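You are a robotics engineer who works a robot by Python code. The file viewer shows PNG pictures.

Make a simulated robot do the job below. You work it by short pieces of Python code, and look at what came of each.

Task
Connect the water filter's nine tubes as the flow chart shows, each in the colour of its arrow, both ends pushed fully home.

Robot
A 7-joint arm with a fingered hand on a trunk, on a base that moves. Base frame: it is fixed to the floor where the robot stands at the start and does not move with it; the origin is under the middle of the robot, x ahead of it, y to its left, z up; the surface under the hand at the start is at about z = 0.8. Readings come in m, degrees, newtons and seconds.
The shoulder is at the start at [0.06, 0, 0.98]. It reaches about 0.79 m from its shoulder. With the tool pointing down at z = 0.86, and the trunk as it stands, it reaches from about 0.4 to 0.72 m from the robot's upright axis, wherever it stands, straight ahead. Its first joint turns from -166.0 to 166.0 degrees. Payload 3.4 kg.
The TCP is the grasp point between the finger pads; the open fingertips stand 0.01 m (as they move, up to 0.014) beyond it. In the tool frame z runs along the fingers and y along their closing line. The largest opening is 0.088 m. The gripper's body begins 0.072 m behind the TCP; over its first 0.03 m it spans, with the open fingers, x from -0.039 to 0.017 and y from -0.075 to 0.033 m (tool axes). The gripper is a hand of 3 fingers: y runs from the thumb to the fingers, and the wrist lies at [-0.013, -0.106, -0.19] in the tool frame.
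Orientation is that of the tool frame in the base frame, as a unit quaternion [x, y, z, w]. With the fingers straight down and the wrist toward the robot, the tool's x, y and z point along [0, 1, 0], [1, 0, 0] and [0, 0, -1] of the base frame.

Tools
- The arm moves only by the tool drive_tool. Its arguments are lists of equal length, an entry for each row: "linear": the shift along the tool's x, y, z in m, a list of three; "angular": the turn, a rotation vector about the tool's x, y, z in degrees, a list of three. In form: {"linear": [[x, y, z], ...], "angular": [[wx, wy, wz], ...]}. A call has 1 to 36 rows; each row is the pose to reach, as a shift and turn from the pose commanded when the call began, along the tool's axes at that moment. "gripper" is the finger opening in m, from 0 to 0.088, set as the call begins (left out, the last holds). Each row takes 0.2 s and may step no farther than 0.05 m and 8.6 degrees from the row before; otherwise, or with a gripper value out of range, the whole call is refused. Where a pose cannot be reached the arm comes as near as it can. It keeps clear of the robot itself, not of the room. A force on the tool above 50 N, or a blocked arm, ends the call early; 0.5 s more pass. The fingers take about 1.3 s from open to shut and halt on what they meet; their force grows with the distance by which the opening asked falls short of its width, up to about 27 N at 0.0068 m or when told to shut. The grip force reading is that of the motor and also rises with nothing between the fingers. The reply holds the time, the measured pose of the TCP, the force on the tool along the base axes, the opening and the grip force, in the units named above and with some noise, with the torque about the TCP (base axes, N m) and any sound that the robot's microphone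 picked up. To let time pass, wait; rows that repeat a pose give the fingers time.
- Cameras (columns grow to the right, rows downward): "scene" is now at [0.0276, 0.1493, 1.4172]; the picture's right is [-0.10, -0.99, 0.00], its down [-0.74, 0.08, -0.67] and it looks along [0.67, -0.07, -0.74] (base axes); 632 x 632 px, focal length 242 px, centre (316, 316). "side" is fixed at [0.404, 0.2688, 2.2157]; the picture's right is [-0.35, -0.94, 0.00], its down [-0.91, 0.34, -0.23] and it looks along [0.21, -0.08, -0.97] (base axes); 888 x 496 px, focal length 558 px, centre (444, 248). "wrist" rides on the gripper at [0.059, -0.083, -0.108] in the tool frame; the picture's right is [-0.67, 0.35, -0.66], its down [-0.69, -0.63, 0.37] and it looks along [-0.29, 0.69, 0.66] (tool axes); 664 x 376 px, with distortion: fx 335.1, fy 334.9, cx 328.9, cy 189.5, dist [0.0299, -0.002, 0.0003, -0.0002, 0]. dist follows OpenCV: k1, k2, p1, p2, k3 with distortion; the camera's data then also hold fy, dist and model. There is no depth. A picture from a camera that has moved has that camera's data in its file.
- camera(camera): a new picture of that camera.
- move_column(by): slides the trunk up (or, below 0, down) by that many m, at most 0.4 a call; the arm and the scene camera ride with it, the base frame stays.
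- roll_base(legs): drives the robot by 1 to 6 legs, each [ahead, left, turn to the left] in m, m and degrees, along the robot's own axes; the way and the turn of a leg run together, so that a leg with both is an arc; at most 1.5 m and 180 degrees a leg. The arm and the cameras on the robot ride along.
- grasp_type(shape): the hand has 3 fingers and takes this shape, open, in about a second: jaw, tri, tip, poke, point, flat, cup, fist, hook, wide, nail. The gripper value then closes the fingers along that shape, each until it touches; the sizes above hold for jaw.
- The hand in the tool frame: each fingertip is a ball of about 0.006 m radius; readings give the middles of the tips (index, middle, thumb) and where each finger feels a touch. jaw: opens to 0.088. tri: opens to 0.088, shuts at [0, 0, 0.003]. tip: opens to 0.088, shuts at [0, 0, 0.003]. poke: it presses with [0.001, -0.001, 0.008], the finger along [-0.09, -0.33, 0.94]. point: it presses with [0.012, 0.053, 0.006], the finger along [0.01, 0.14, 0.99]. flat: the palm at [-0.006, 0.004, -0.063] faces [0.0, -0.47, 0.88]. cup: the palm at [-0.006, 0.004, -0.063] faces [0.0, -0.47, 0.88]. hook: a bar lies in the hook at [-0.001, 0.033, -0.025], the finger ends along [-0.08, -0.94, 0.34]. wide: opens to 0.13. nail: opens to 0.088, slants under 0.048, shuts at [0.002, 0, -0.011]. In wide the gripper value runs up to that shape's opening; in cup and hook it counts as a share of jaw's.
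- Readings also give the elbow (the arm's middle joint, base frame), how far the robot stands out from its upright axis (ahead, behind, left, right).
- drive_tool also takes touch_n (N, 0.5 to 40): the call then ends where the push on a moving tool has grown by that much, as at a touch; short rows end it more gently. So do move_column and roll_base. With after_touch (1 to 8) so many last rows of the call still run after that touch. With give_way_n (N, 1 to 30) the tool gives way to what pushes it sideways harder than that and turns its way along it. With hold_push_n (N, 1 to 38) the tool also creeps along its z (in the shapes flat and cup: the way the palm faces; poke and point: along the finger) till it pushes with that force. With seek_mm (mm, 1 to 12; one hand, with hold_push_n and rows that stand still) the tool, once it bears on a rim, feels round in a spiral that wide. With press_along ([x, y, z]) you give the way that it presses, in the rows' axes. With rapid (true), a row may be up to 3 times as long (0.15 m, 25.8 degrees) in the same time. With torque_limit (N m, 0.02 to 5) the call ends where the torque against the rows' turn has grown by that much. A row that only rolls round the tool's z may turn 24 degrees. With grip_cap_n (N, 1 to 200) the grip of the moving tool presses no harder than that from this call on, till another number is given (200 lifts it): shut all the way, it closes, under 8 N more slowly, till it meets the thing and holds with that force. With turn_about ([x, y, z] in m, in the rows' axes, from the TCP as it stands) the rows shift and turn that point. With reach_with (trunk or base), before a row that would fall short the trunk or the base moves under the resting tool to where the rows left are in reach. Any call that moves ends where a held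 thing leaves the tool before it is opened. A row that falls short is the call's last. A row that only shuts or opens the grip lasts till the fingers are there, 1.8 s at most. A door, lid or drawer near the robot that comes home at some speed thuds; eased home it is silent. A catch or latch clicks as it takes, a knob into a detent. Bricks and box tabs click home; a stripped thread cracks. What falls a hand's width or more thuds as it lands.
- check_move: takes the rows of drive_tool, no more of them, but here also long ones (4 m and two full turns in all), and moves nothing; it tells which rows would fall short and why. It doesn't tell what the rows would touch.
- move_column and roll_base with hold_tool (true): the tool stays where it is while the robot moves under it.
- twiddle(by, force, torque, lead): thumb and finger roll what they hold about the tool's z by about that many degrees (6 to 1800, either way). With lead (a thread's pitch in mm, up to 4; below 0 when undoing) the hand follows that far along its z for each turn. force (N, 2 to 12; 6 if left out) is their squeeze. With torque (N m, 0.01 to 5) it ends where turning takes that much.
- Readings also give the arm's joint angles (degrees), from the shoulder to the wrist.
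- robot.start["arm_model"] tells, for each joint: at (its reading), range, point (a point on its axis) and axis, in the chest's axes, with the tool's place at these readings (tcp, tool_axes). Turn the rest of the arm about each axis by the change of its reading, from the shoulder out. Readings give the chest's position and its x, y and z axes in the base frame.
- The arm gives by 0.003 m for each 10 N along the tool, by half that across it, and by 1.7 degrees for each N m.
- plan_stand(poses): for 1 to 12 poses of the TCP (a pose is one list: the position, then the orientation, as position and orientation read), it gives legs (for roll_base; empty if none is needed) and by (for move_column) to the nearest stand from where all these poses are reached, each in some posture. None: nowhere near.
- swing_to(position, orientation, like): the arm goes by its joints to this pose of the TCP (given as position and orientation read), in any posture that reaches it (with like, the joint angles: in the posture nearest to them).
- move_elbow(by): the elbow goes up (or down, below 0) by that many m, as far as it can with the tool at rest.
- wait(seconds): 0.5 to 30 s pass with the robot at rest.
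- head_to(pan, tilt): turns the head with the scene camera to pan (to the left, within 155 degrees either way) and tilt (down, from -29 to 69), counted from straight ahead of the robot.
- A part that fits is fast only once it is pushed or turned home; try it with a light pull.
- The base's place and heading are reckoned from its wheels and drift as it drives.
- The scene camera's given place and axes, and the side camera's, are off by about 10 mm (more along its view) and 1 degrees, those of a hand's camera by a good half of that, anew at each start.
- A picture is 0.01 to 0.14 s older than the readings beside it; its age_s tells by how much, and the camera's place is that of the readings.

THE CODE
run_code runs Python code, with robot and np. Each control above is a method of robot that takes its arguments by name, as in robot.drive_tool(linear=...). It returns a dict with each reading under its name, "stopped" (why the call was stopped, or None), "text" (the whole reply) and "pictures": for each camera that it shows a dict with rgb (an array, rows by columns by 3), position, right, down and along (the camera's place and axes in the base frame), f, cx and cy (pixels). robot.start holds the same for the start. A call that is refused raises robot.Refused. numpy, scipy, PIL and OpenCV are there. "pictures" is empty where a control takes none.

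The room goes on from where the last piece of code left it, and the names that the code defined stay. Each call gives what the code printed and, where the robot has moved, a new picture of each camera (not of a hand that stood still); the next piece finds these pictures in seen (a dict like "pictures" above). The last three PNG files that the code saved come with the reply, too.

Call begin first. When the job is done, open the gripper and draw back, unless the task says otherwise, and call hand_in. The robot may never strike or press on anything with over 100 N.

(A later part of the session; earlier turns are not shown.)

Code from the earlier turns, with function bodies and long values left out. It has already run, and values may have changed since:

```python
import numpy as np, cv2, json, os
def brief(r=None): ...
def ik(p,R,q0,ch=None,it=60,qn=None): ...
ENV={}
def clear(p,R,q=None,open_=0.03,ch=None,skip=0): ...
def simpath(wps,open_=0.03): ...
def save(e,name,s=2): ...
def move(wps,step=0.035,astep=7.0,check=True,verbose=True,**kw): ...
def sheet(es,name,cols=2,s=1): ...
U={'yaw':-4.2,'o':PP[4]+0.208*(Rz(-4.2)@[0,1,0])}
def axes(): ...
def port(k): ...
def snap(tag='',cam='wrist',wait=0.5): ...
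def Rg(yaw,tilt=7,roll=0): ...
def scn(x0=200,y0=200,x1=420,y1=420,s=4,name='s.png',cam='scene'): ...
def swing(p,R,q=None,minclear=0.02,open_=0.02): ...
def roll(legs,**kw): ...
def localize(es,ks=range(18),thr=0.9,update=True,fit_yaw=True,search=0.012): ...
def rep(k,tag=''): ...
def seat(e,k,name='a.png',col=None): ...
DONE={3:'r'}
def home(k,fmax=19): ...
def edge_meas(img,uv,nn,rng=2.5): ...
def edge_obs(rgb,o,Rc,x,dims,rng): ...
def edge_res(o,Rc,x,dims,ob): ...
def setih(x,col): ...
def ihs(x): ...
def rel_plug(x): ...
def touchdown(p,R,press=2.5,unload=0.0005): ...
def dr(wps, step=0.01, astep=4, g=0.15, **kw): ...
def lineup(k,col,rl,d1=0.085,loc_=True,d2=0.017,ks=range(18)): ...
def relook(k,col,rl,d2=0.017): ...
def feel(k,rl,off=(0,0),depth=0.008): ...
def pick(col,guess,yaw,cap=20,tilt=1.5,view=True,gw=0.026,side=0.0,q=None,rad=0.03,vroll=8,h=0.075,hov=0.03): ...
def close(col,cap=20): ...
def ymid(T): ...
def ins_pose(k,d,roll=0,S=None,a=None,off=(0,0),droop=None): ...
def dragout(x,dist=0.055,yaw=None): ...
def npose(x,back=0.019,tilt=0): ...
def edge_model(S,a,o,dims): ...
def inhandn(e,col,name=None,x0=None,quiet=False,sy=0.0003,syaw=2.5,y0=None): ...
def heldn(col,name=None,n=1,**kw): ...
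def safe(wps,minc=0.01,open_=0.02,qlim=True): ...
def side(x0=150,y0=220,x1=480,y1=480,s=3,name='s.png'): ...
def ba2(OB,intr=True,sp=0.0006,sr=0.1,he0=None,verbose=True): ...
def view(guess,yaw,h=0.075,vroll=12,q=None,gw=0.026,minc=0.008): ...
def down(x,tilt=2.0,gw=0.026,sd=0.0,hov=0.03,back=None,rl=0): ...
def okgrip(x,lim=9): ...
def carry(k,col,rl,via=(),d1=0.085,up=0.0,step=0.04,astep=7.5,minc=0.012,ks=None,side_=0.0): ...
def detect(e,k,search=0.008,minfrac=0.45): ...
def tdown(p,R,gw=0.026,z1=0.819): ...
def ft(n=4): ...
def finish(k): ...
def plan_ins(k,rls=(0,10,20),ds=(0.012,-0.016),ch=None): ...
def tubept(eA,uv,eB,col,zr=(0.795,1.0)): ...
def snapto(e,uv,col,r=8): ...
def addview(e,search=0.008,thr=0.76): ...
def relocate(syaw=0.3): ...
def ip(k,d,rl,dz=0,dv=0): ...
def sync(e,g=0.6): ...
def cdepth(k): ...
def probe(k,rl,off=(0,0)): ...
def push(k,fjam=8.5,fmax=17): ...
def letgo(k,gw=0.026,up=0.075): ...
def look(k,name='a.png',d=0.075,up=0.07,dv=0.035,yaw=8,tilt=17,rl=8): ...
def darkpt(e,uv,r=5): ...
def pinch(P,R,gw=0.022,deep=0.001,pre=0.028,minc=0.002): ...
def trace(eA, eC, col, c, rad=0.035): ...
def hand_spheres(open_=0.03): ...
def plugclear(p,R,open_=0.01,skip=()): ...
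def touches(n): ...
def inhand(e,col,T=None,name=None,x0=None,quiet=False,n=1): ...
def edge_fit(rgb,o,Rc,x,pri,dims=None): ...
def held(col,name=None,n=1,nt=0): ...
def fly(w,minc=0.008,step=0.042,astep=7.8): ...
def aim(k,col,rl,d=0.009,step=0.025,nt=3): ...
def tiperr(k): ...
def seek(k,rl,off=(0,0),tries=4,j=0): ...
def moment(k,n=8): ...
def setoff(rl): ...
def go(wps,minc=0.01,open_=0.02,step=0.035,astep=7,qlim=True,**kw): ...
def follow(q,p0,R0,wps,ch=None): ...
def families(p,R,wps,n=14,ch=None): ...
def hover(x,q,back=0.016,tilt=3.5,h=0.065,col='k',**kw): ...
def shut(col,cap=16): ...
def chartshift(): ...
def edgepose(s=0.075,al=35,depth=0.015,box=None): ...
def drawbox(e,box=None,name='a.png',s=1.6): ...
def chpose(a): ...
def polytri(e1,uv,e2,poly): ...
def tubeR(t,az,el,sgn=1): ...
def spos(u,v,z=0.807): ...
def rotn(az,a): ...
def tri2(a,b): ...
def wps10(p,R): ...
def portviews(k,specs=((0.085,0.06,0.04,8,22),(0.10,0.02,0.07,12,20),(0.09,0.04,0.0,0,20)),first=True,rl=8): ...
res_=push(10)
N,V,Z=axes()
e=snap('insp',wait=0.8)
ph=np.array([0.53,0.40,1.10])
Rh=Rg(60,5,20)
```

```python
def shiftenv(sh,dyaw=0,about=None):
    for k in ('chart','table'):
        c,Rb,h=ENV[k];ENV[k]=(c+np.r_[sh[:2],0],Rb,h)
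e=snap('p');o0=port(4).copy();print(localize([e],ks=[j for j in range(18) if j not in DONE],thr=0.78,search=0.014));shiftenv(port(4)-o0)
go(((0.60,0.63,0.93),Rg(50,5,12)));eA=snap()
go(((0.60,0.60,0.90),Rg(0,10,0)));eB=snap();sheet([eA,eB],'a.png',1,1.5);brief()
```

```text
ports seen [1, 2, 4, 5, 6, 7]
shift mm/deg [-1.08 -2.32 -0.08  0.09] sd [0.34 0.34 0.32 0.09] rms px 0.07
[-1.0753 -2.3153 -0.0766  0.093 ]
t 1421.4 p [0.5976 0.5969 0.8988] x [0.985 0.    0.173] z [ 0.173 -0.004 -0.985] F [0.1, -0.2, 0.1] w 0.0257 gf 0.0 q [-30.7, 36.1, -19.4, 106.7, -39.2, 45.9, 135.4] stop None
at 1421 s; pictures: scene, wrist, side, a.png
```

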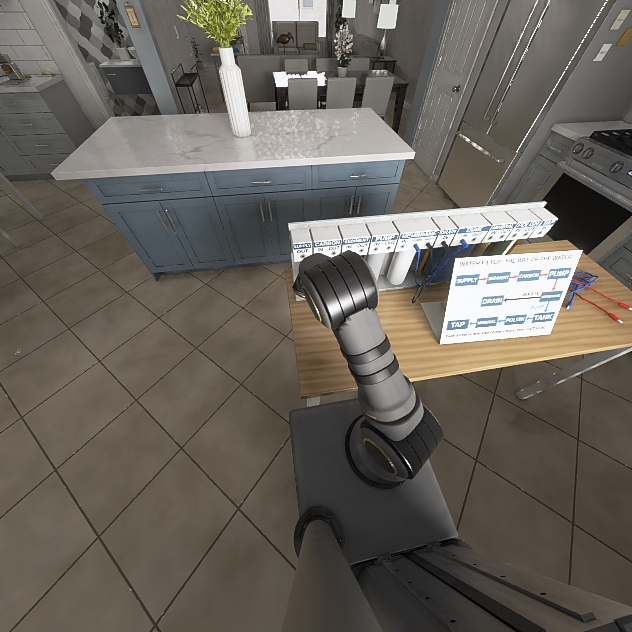

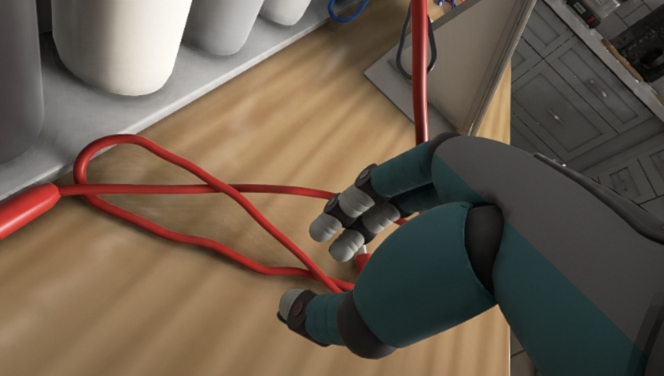

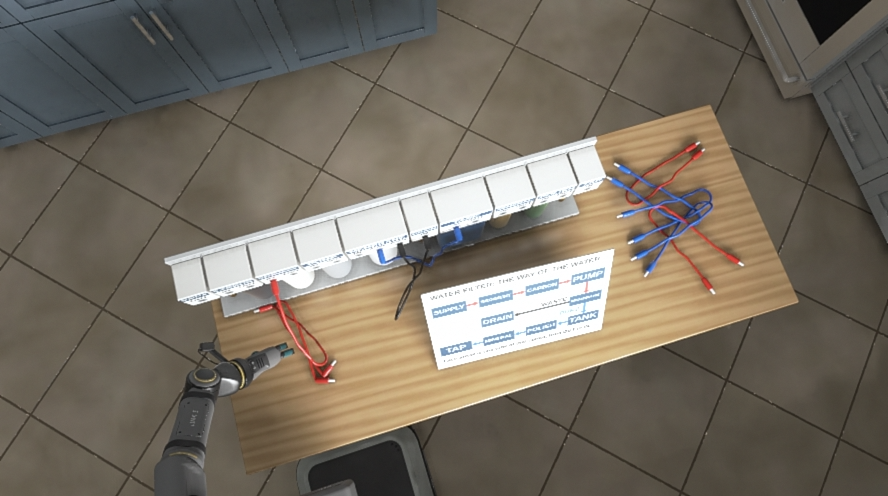

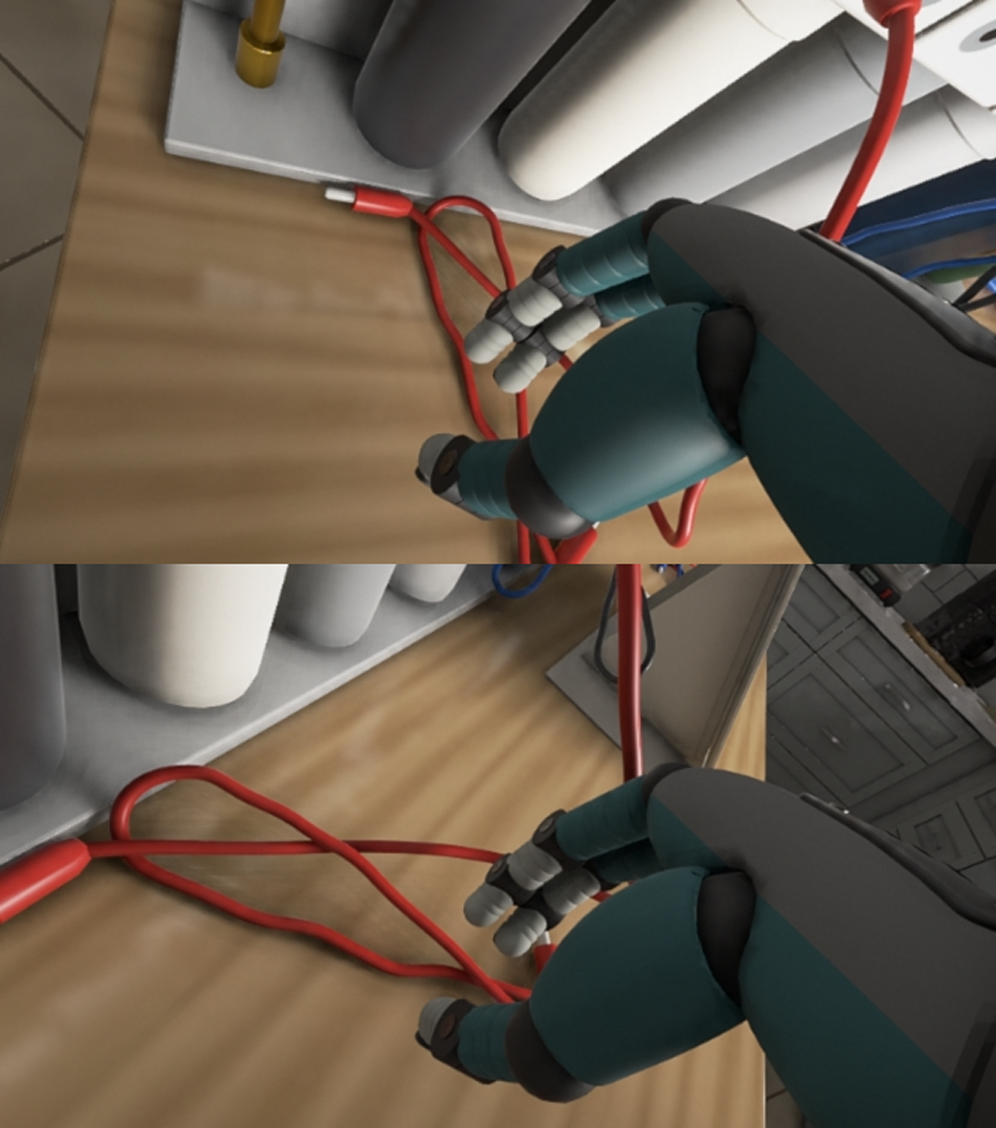

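```python
go(((0.575,0.585,0.885),Rg(30,8,-15)));eC=snap();save(eC,'a.png',1.6)
lo=np.array([(95,286),(150,284),(250,284),(340,282),(420,287),(500,293),(605,333)])/1.5
brief()
```

```text
t 1423.5 p [0.5756 0.5859 0.8861] x [0.84  0.525 0.136] z [ 0.249 -0.151 -0.957] F [-0.1, 0.6, -0.6] w 0.0257 gf 0.1 q [-48.9, 36.8, -33.9, 126.8, -84.1, 30.0, 161.5] stop None
at 1424 s; pictures: scene, wrist, side, a.png
```

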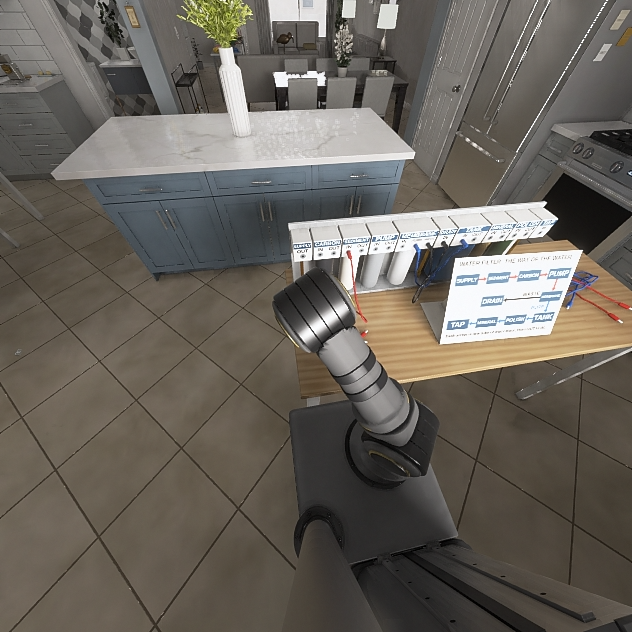

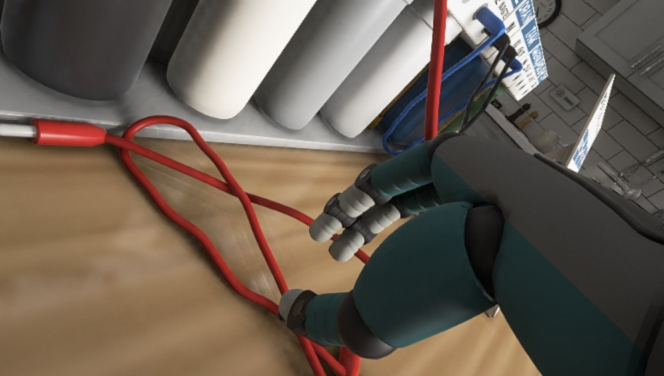

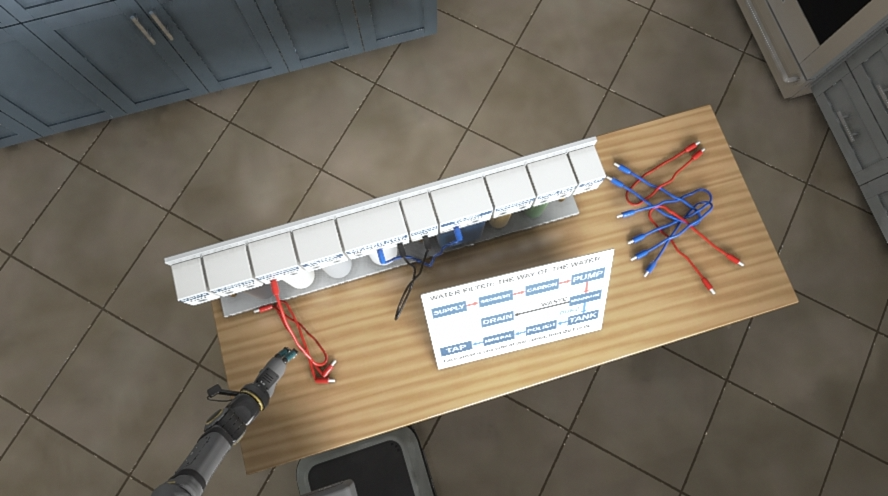

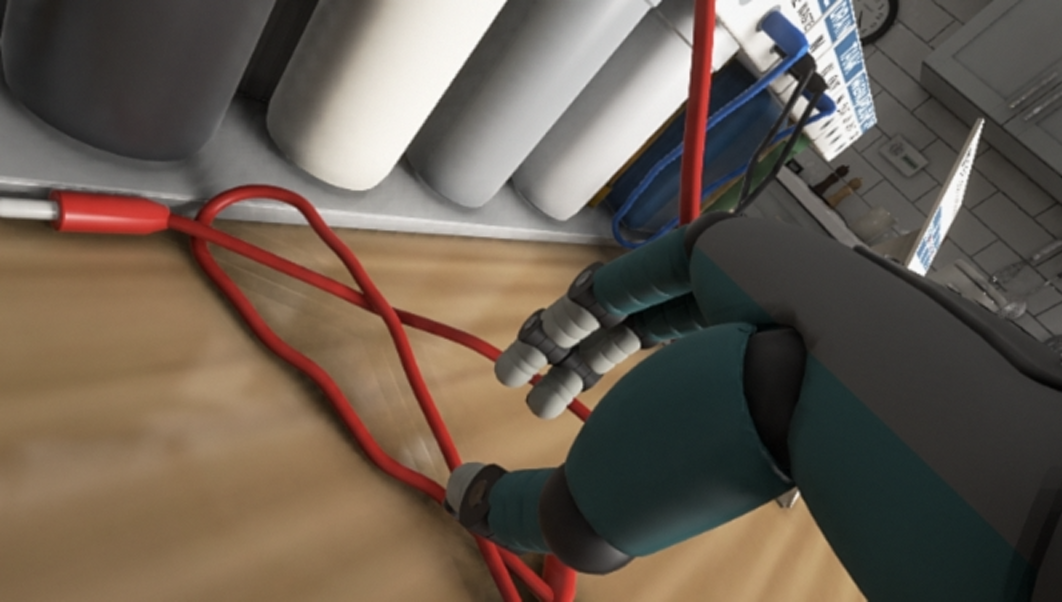

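```python
for uv in [(180,224),(260,256),(340,290),(420,323),(460,337),(490,352),(580,410)]: print(uv,polytri(eC,np.array(uv)/1.6,eB,lo))
upB=np.array([(627,0),(629,100),(632,210)])/1.5
for uv in [(703,30),(697,120),(690,210)]: print('up',uv,polytri(eC,np.array(uv)/1.6,eB,upB))
a1=np.array([(190,208),(260,238),(330,274),(400,335),(470,400),(505,435)])/1.5
for uv in [(300,205),(350,262),(400,335),(430,415),(452,460)]: print('A1',uv,polytri(eC,np.array(uv)/1.6,eB,a1))
```

```text
(180, 224) (array([0.7189, 0.5931, 0.8102]), np.float64(0.2))
(260, 256) (array([0.6952, 0.5745, 0.8179]), np.float64(0.2))
(340, 290) (array([0.6696, 0.5542, 0.8251]), np.float64(0.2))
(420, 323) (array([0.6409, 0.536 , 0.8362]), np.float64(0.3))
(460, 337) (array([0.6258, 0.5299, 0.8451]), np.float64(0.1))
(490, 352) (array([0.6142, 0.5227, 0.8483]), np.float64(0.1))
(580, 410) (array([0.5739, 0.5065, 0.8582]), np.float64(0.3))
up (703, 30) (array([0.6354, 0.5364, 0.9839]), np.float64(0.2))
up (697, 120) (array([0.619 , 0.532 , 0.9667]), np.float64(0.1))
up (690, 210) (array([0.5999, 0.5318, 0.9483]), np.float64(0.0))
A1 (300, 205) (array([0.7072, 0.559 , 0.8359]), np.float64(0.1))
A1 (350, 262) (array([0.6773, 0.5497, 0.8338]), np.float64(0.3))
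A1 (400, 335) (array([0.6374, 0.5493, 0.8356]), np.float64(0.0))
A1 (430, 415) (array([0.6072, 0.5404, 0.8179]), np.float64(0.1))
A1 (452, 460) (array([0.5866, 0.5425, 0.8175]), np.float64(0.2))
at 1424 s; pictures: none, as the robot has not moved
```

```python
Pp=np.array([0.618,0.525,0.8465]);Rp=Rg(25,-10,-15)
W=[(Pp,Rp),((0.585,0.49,0.86),Rg(38,-12,-8)),((0.545,0.44,0.885),Rg(50,-15,5)),((0.545,0.46,0.93),Rg(55,-15,12)),((0.575,0.58,0.92),Rg(85,-15,18)),((0.578,0.555,0.835),Rg(82,-10,18))]
pv=Pp-Rp[:,2]*0.04
qs=families(pv,Rp,W)
for w in W: print(clear(np.array(w[0]),w[1],None,0.02),plugclear(np.array(w[0]),w[1],0.02))
def segclear(p,R,A,B,open_=0.02):
    C,rad=hand_spheres(open_);P_=np.array(p)+C@R.T;A=np.array(A);B=np.array(B);t=np.clip((P_-A)@(B-A)/((B-A)@(B-A)),0,1);return round(float((np.linalg.norm(P_-A-t[:,None]*(B-A),axis=1)-rad-0.003).min()),4)
for rl in(-15,-20,-25): print(rl,segclear(Pp,Rg(25,-10,rl),(0.69,0.535,1.02),(0.635,0.536,0.984)),segclear(Pp,Rg(25,-10,rl),(0.635,0.536,0.984),(0.55,0.52,0.90)))
```

```text
4.1 [ -5.  44.   7. 100. -75.  61. 125.] -> [ 19.  39.  17. 111. -59.  21.  48.] minq6 21 step 17
4.3 [ 18.  51.  35. 100. -91.  76. 127.] -> [ 39.  47.  41. 111. -80.  34.  58.] minq6 34 step 13
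4.4 [-19.  45. -10. 100. -64.  53. 122.] -> [ 11.  38.   8. 111. -48.  17.  40.] minq6 17 step 18
4.5 [-36.  49. -31. 100. -46.  43. 113.] -> [  6.  37.   2. 111. -39.  16.  33.] minq6 15 step 15
{'table': 0.0375, 'unit': 0.069, 'chart': 0.2689} {}
{'table': 0.0529, 'unit': 0.1052, 'chart': 0.2245} {}
{'table': 0.0774, 'unit': 0.129, 'chart': 0.1657} {}
{'table': 0.1206, 'unit': 0.1237, 'chart': 0.1834} {}
{'table': 0.1091, 'unit': 0.0949, 'chart': 0.3182} {}
{'table': 0.0244, 'unit': 0.0903, 'chart': 0.2781} {}
-15 0.0183 -0.0081
-20 0.0234 -0.0028
-25 0.0297 0.0036
at 1424 s; pictures: none, as the robot has not moved
```

```python
Rp=Rg(25,-10,-26);W[0]=(Pp,Rp);W[1]=((0.585,0.49,0.86),Rg(38,-12,-20));W[2]=((0.545,0.44,0.885),Rg(50,-15,-5))
pv=Pp-Rp[:,2]*0.04+[0,0.03,0.0];q=ik(pv,Rp,[15,52,32,105,-92,75,128])[0];qq,em=follow(q,pv,Rp,W);print(q.round(0),qq[-1].round(0),em,qq[:,5].min())
swing(pv+[-0.01,0.03,0.01],Rp,ik(pv+[-0.01,0.03,0.01],Rp,q)[0],minclear=0.02);go((pv,Rp),gripper=0.02)
pinch(Pp,Rp,gw=0.02,deep=0.002,pre=0.02)
```

```text
[  6.  55.  31.  98. -93.  86. 137.] [ 32.  43.  32. 111. -73.  28.  56.] 0.00010961364768617158 28.161441489004257
t 1425.5 p [0.6075 0.6024 0.8921] x [ 0.924  0.35  -0.152] z [ 0.03  -0.463 -0.886] F [-0.2, -0.3, 0.0] w 0.0257 gf 0.1 q [0.2, 52.6, 28.9, 99.0, -88.2, 86.7, 137.9] stop None
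w 0.0 gf 7.9 tips [[0.0078, 0.0022, 0.0041], [-0.0091, 0.0041, 0.0044], [0.0013, -0.0113, 0.0035]] touch None stop None snd []
at 1431 s; pictures: scene, wrist, side, a.png
```

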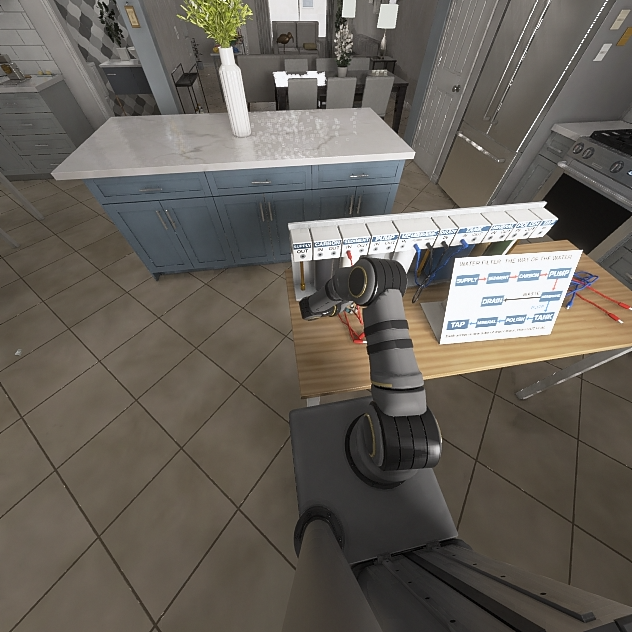

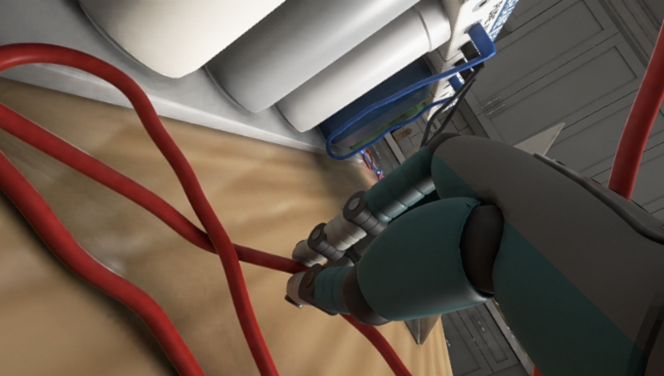

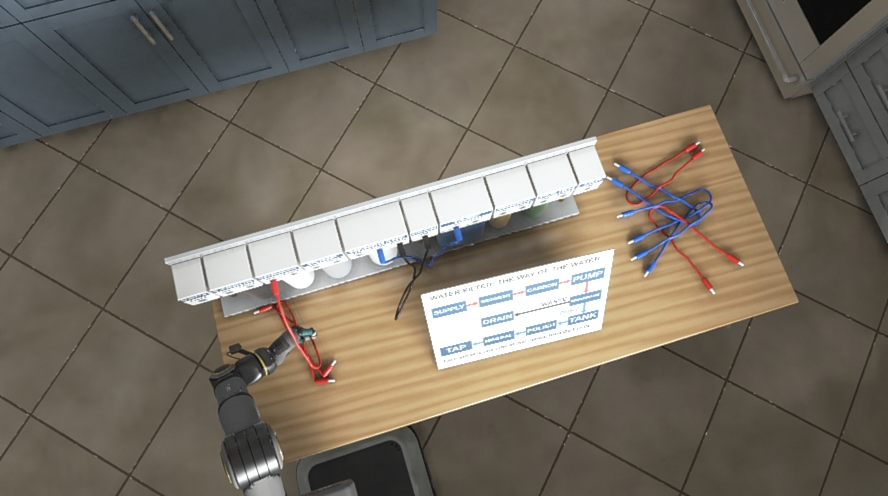

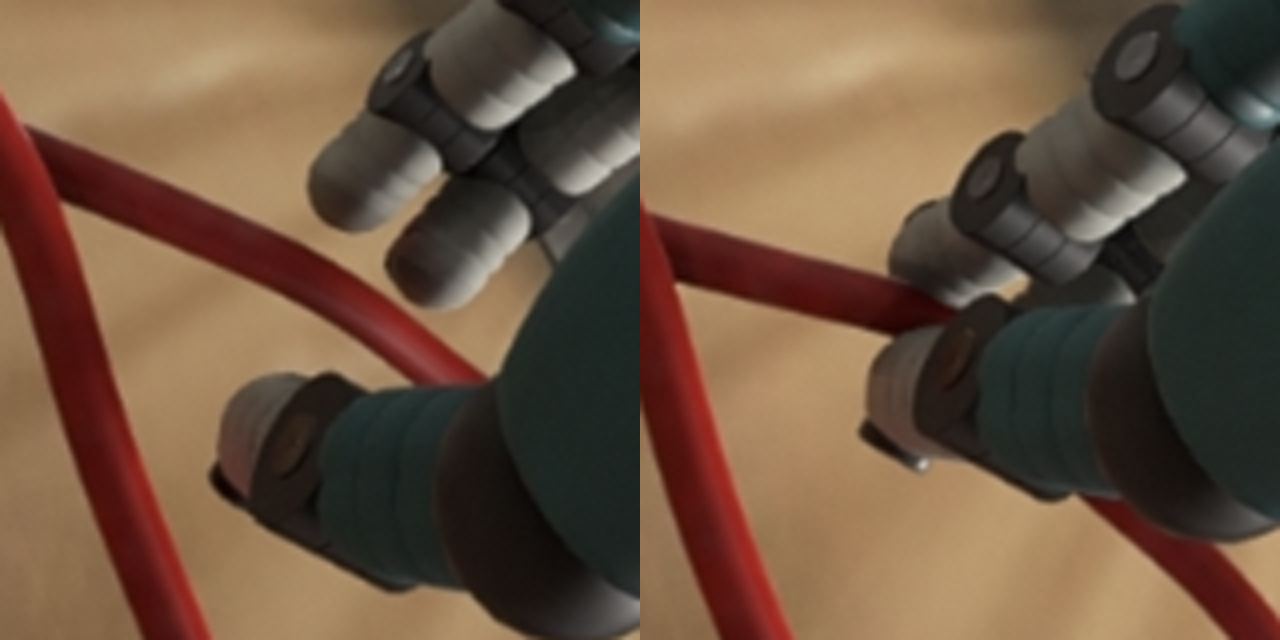

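```python
go(W[1:3],minc=0.005,open_=0.01,step=0.012,astep=4);e=snap(wait=0.8);save(e,'a.png',1.5);side(220,240,440,440,4);brief()
```

```text
t 1434.7 p [0.5463 0.4409 0.885 ] x [ 0.637  0.726 -0.259] z [-0.101 -0.254 -0.962] F [0.0, -0.3, 0.0] w 0.0 gf 8.1 q [28.4, 28.9, 18.3, 125.6, -106.7, 37.1, 116.0] stop None
at 1435 s; pictures: scene, wrist, side, a.png, s.png
```

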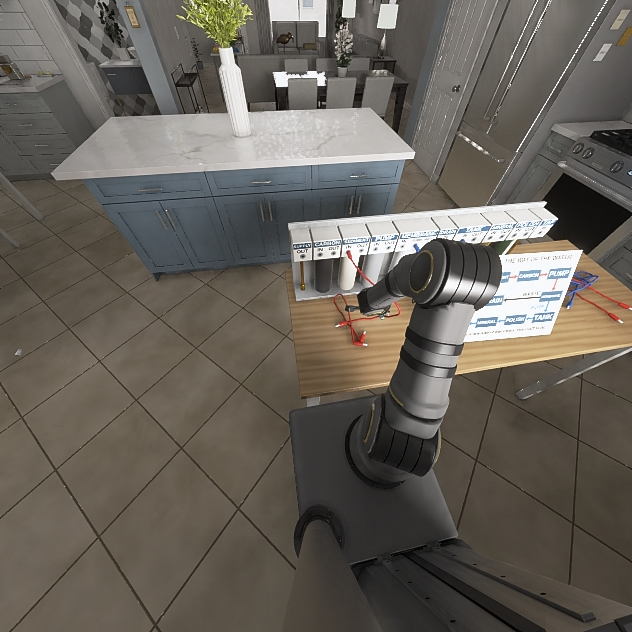

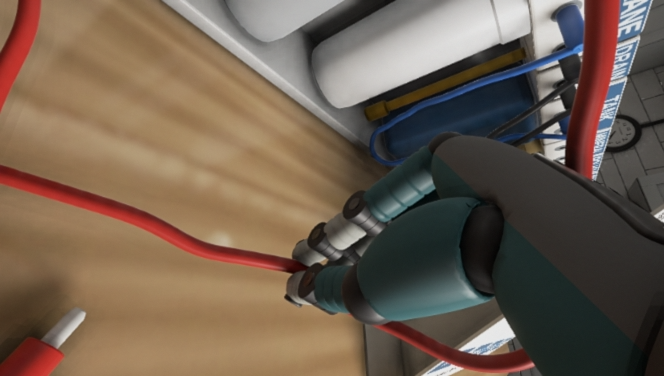

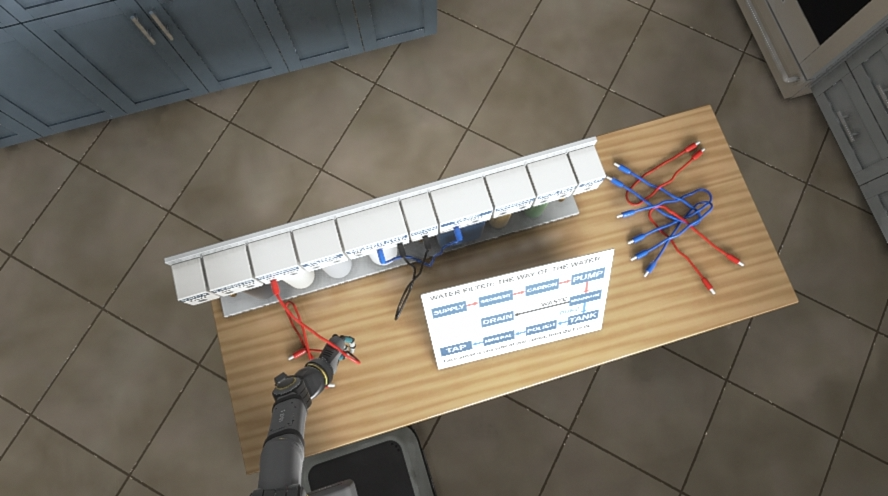

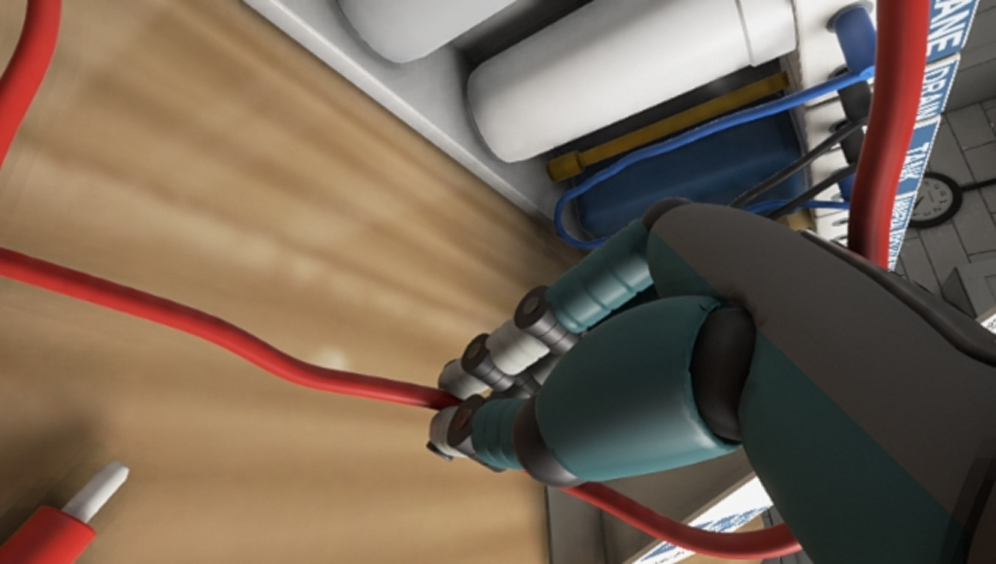

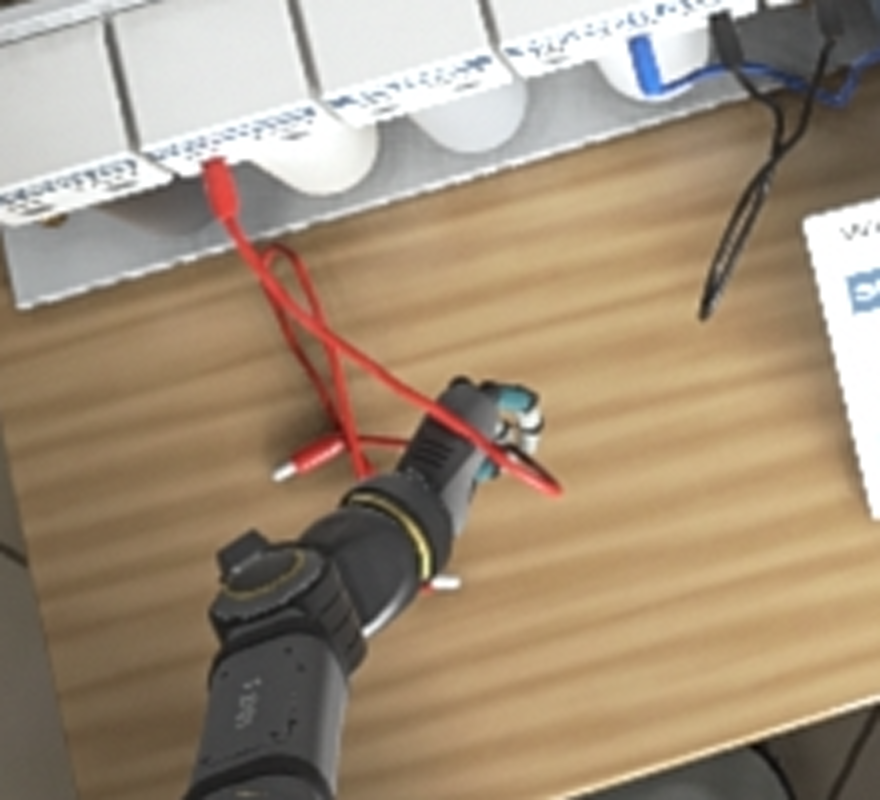

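```python
r=move([((0.56,0.38,0.875),Rg(45,-20,-5))],step=0.008,astep=3,touch_n=4);e=snap(wait=0.8);save(e,'a.png',1.5);side(220,240,440,440,4)
```

```text
t 1437.7 p [0.5587 0.3781 0.876 ] x [ 0.682  0.644 -0.347] z [-0.185 -0.307 -0.934] F [1.2, 0.6, -0.2] w 0.0 gf 8.2 q [30.8, 37.0, 15.7, 113.9, -101.2, 40.2, 105.3] stop None
at 1439 s; pictures: scene, wrist, side, a.png, s.png
```

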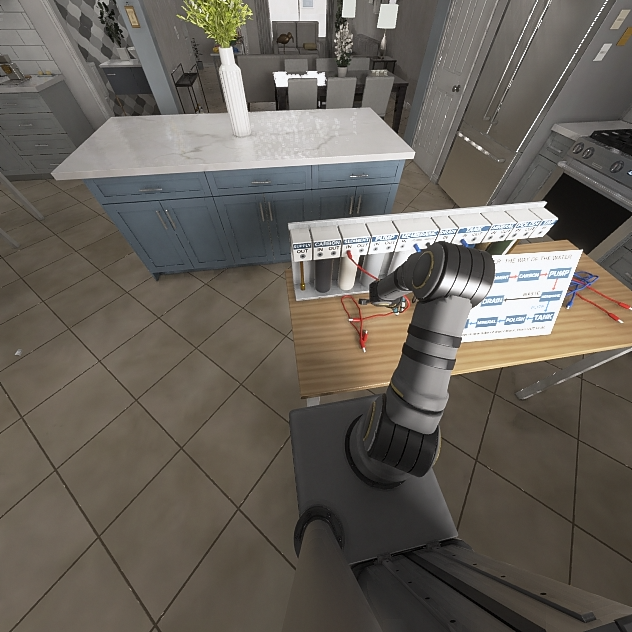

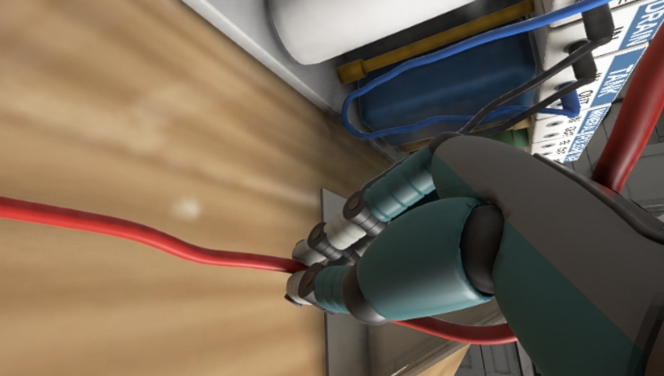

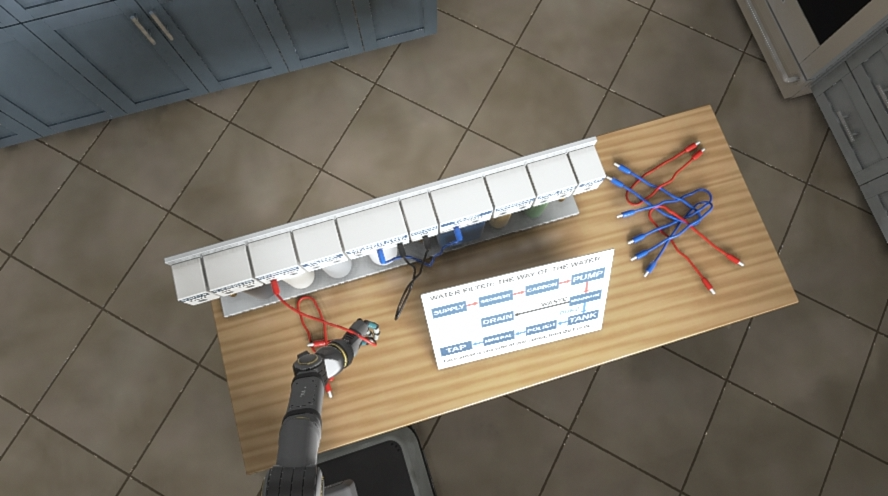

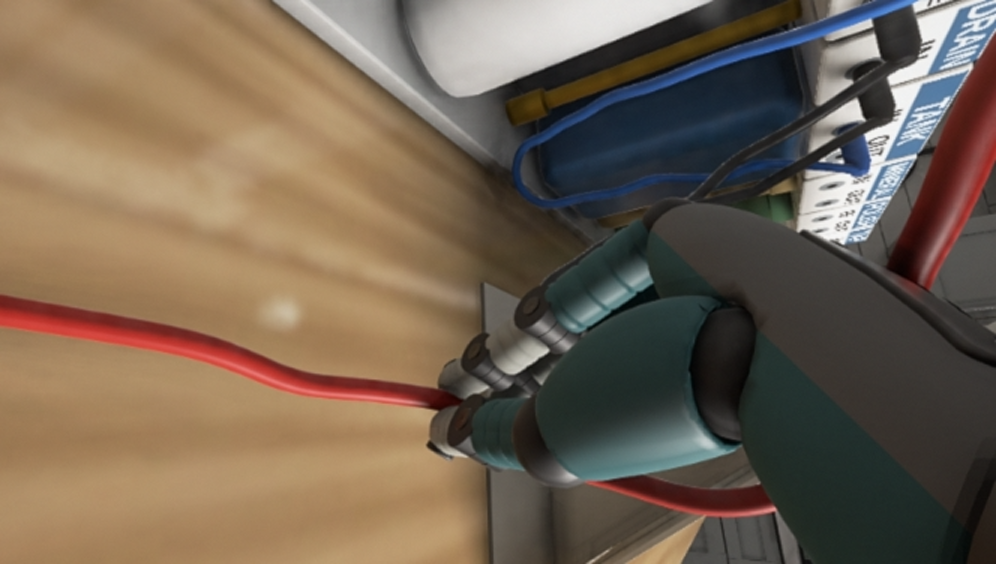

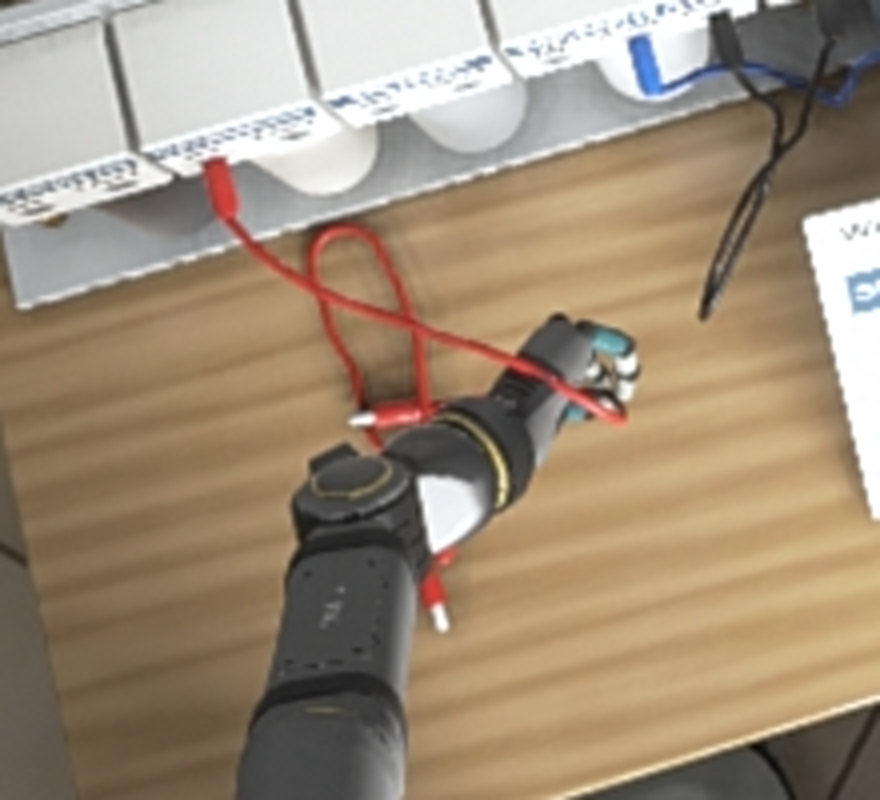

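```python
W=[((0.565,0.39,0.95),Rg(45,-35,0))];print(simpath(W,0.01))
r=move(W,step=0.008,astep=3,touch_n=4);e=snap(wait=0.8);es=scn(300,230,450,370,6,'a.png');side(220,240,440,440,4)
```

```text
({'table': 0.0884, 'unit': 0.0948, 'chart': 0.1223}, 0.0, array([ 27.,  33.,  20., 105., -78.,  57.,  74.]), 34.7)
t 1442.1 p [0.5641 0.3916 0.949 ] x [ 0.583  0.581 -0.568] z [-0.406 -0.397 -0.823] F [-0.4, 0.4, 0.0] w 0.0 gf 8.2 q [26.8, 33.0, 19.8, 104.7, -77.9, 56.5, 74.2] stop None
at 1443 s; pictures: scene, wrist, side, a.png, s.png
```

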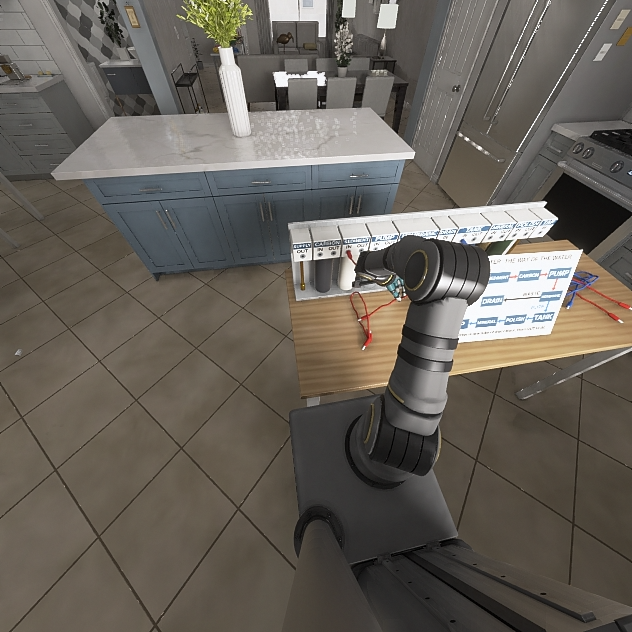

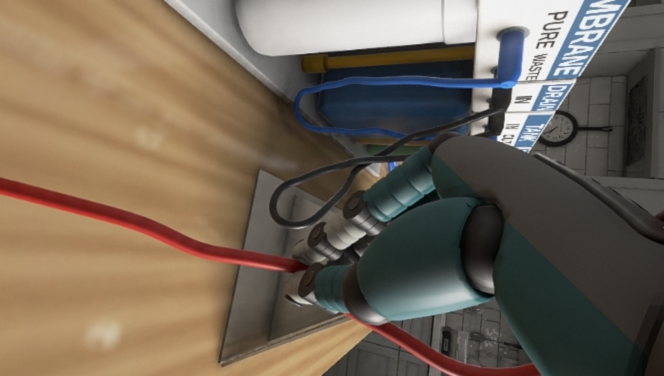

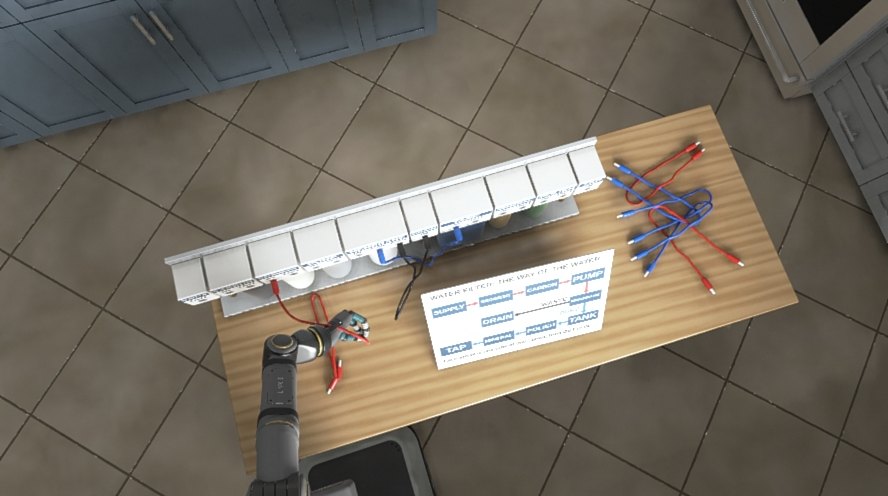

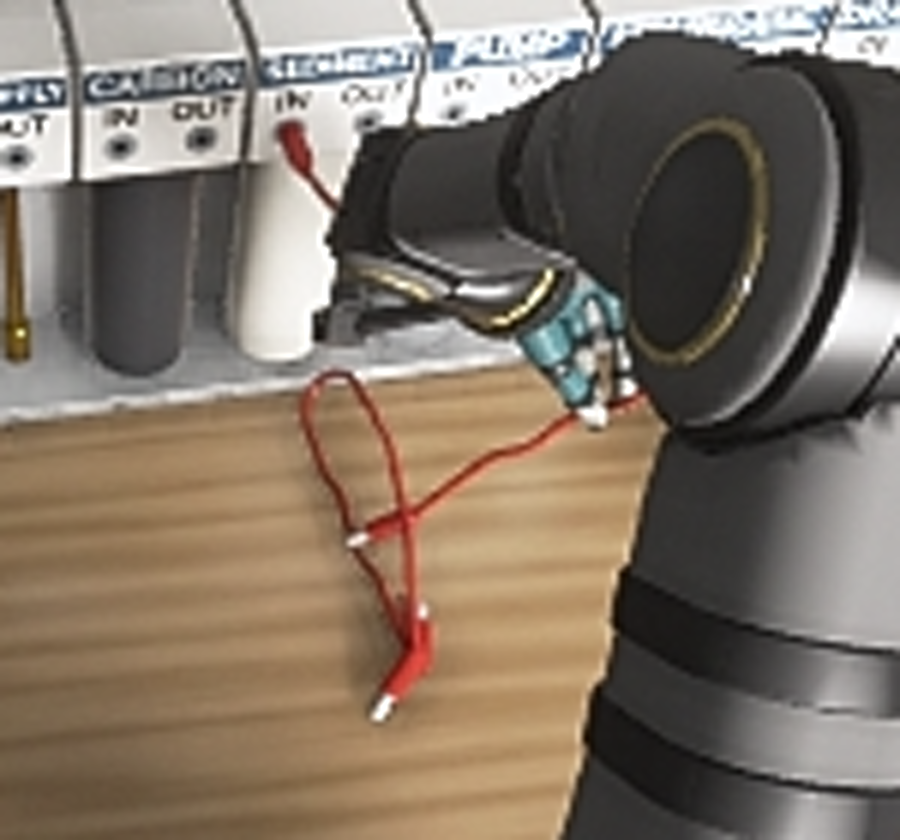

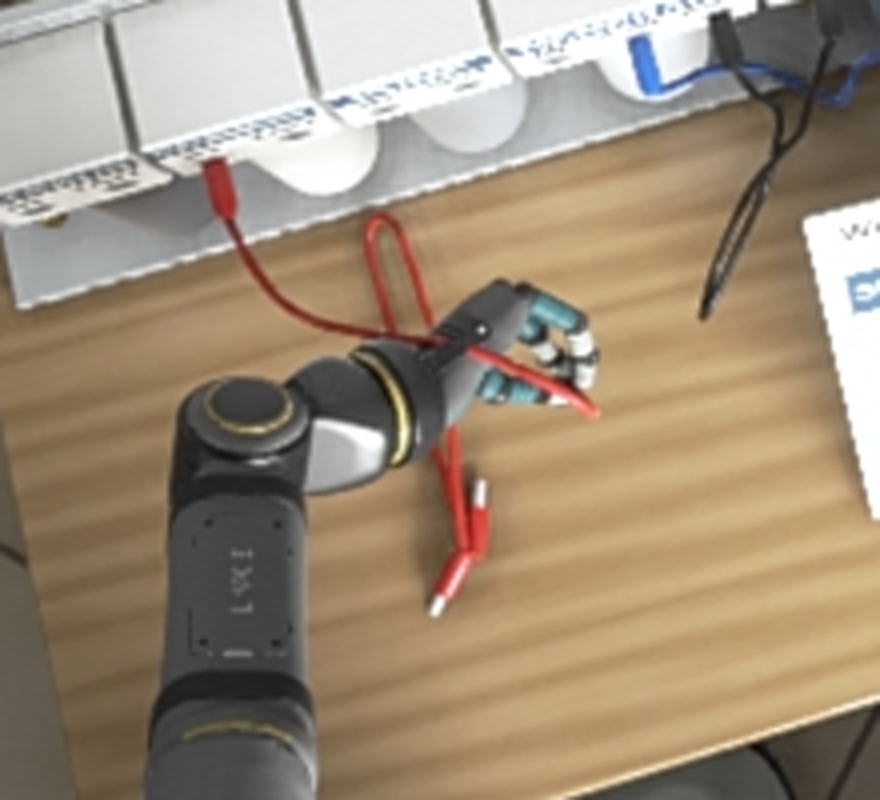

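```python
W=[((0.565,0.385,1.02),Rg(45,-42,0))];print(simpath(W,0.01))
r=move(W,step=0.008,astep=3,touch_n=4);e=snap(wait=0.8);es=scn(300,230,450,370,6,'a.png');side(220,240,440,440,4)
```

```text
({'table': 0.1652, 'unit': 0.0906, 'chart': 0.1212}, 0.0, array([ 26.,  28.,  21., 100., -73.,  66.,  61.]), 43.3)
t 1446.3 p [0.5667 0.3845 1.0195] x [ 0.523  0.526 -0.67 ] z [-0.474 -0.474 -0.742] F [0.7, 0.9, -0.7] w 0.0 gf 7.8 q [25.2, 28.0, 20.2, 99.4, -73.0, 65.4, 60.6] stop None
at 1447 s; pictures: scene, wrist, side, a.png, s.png
```

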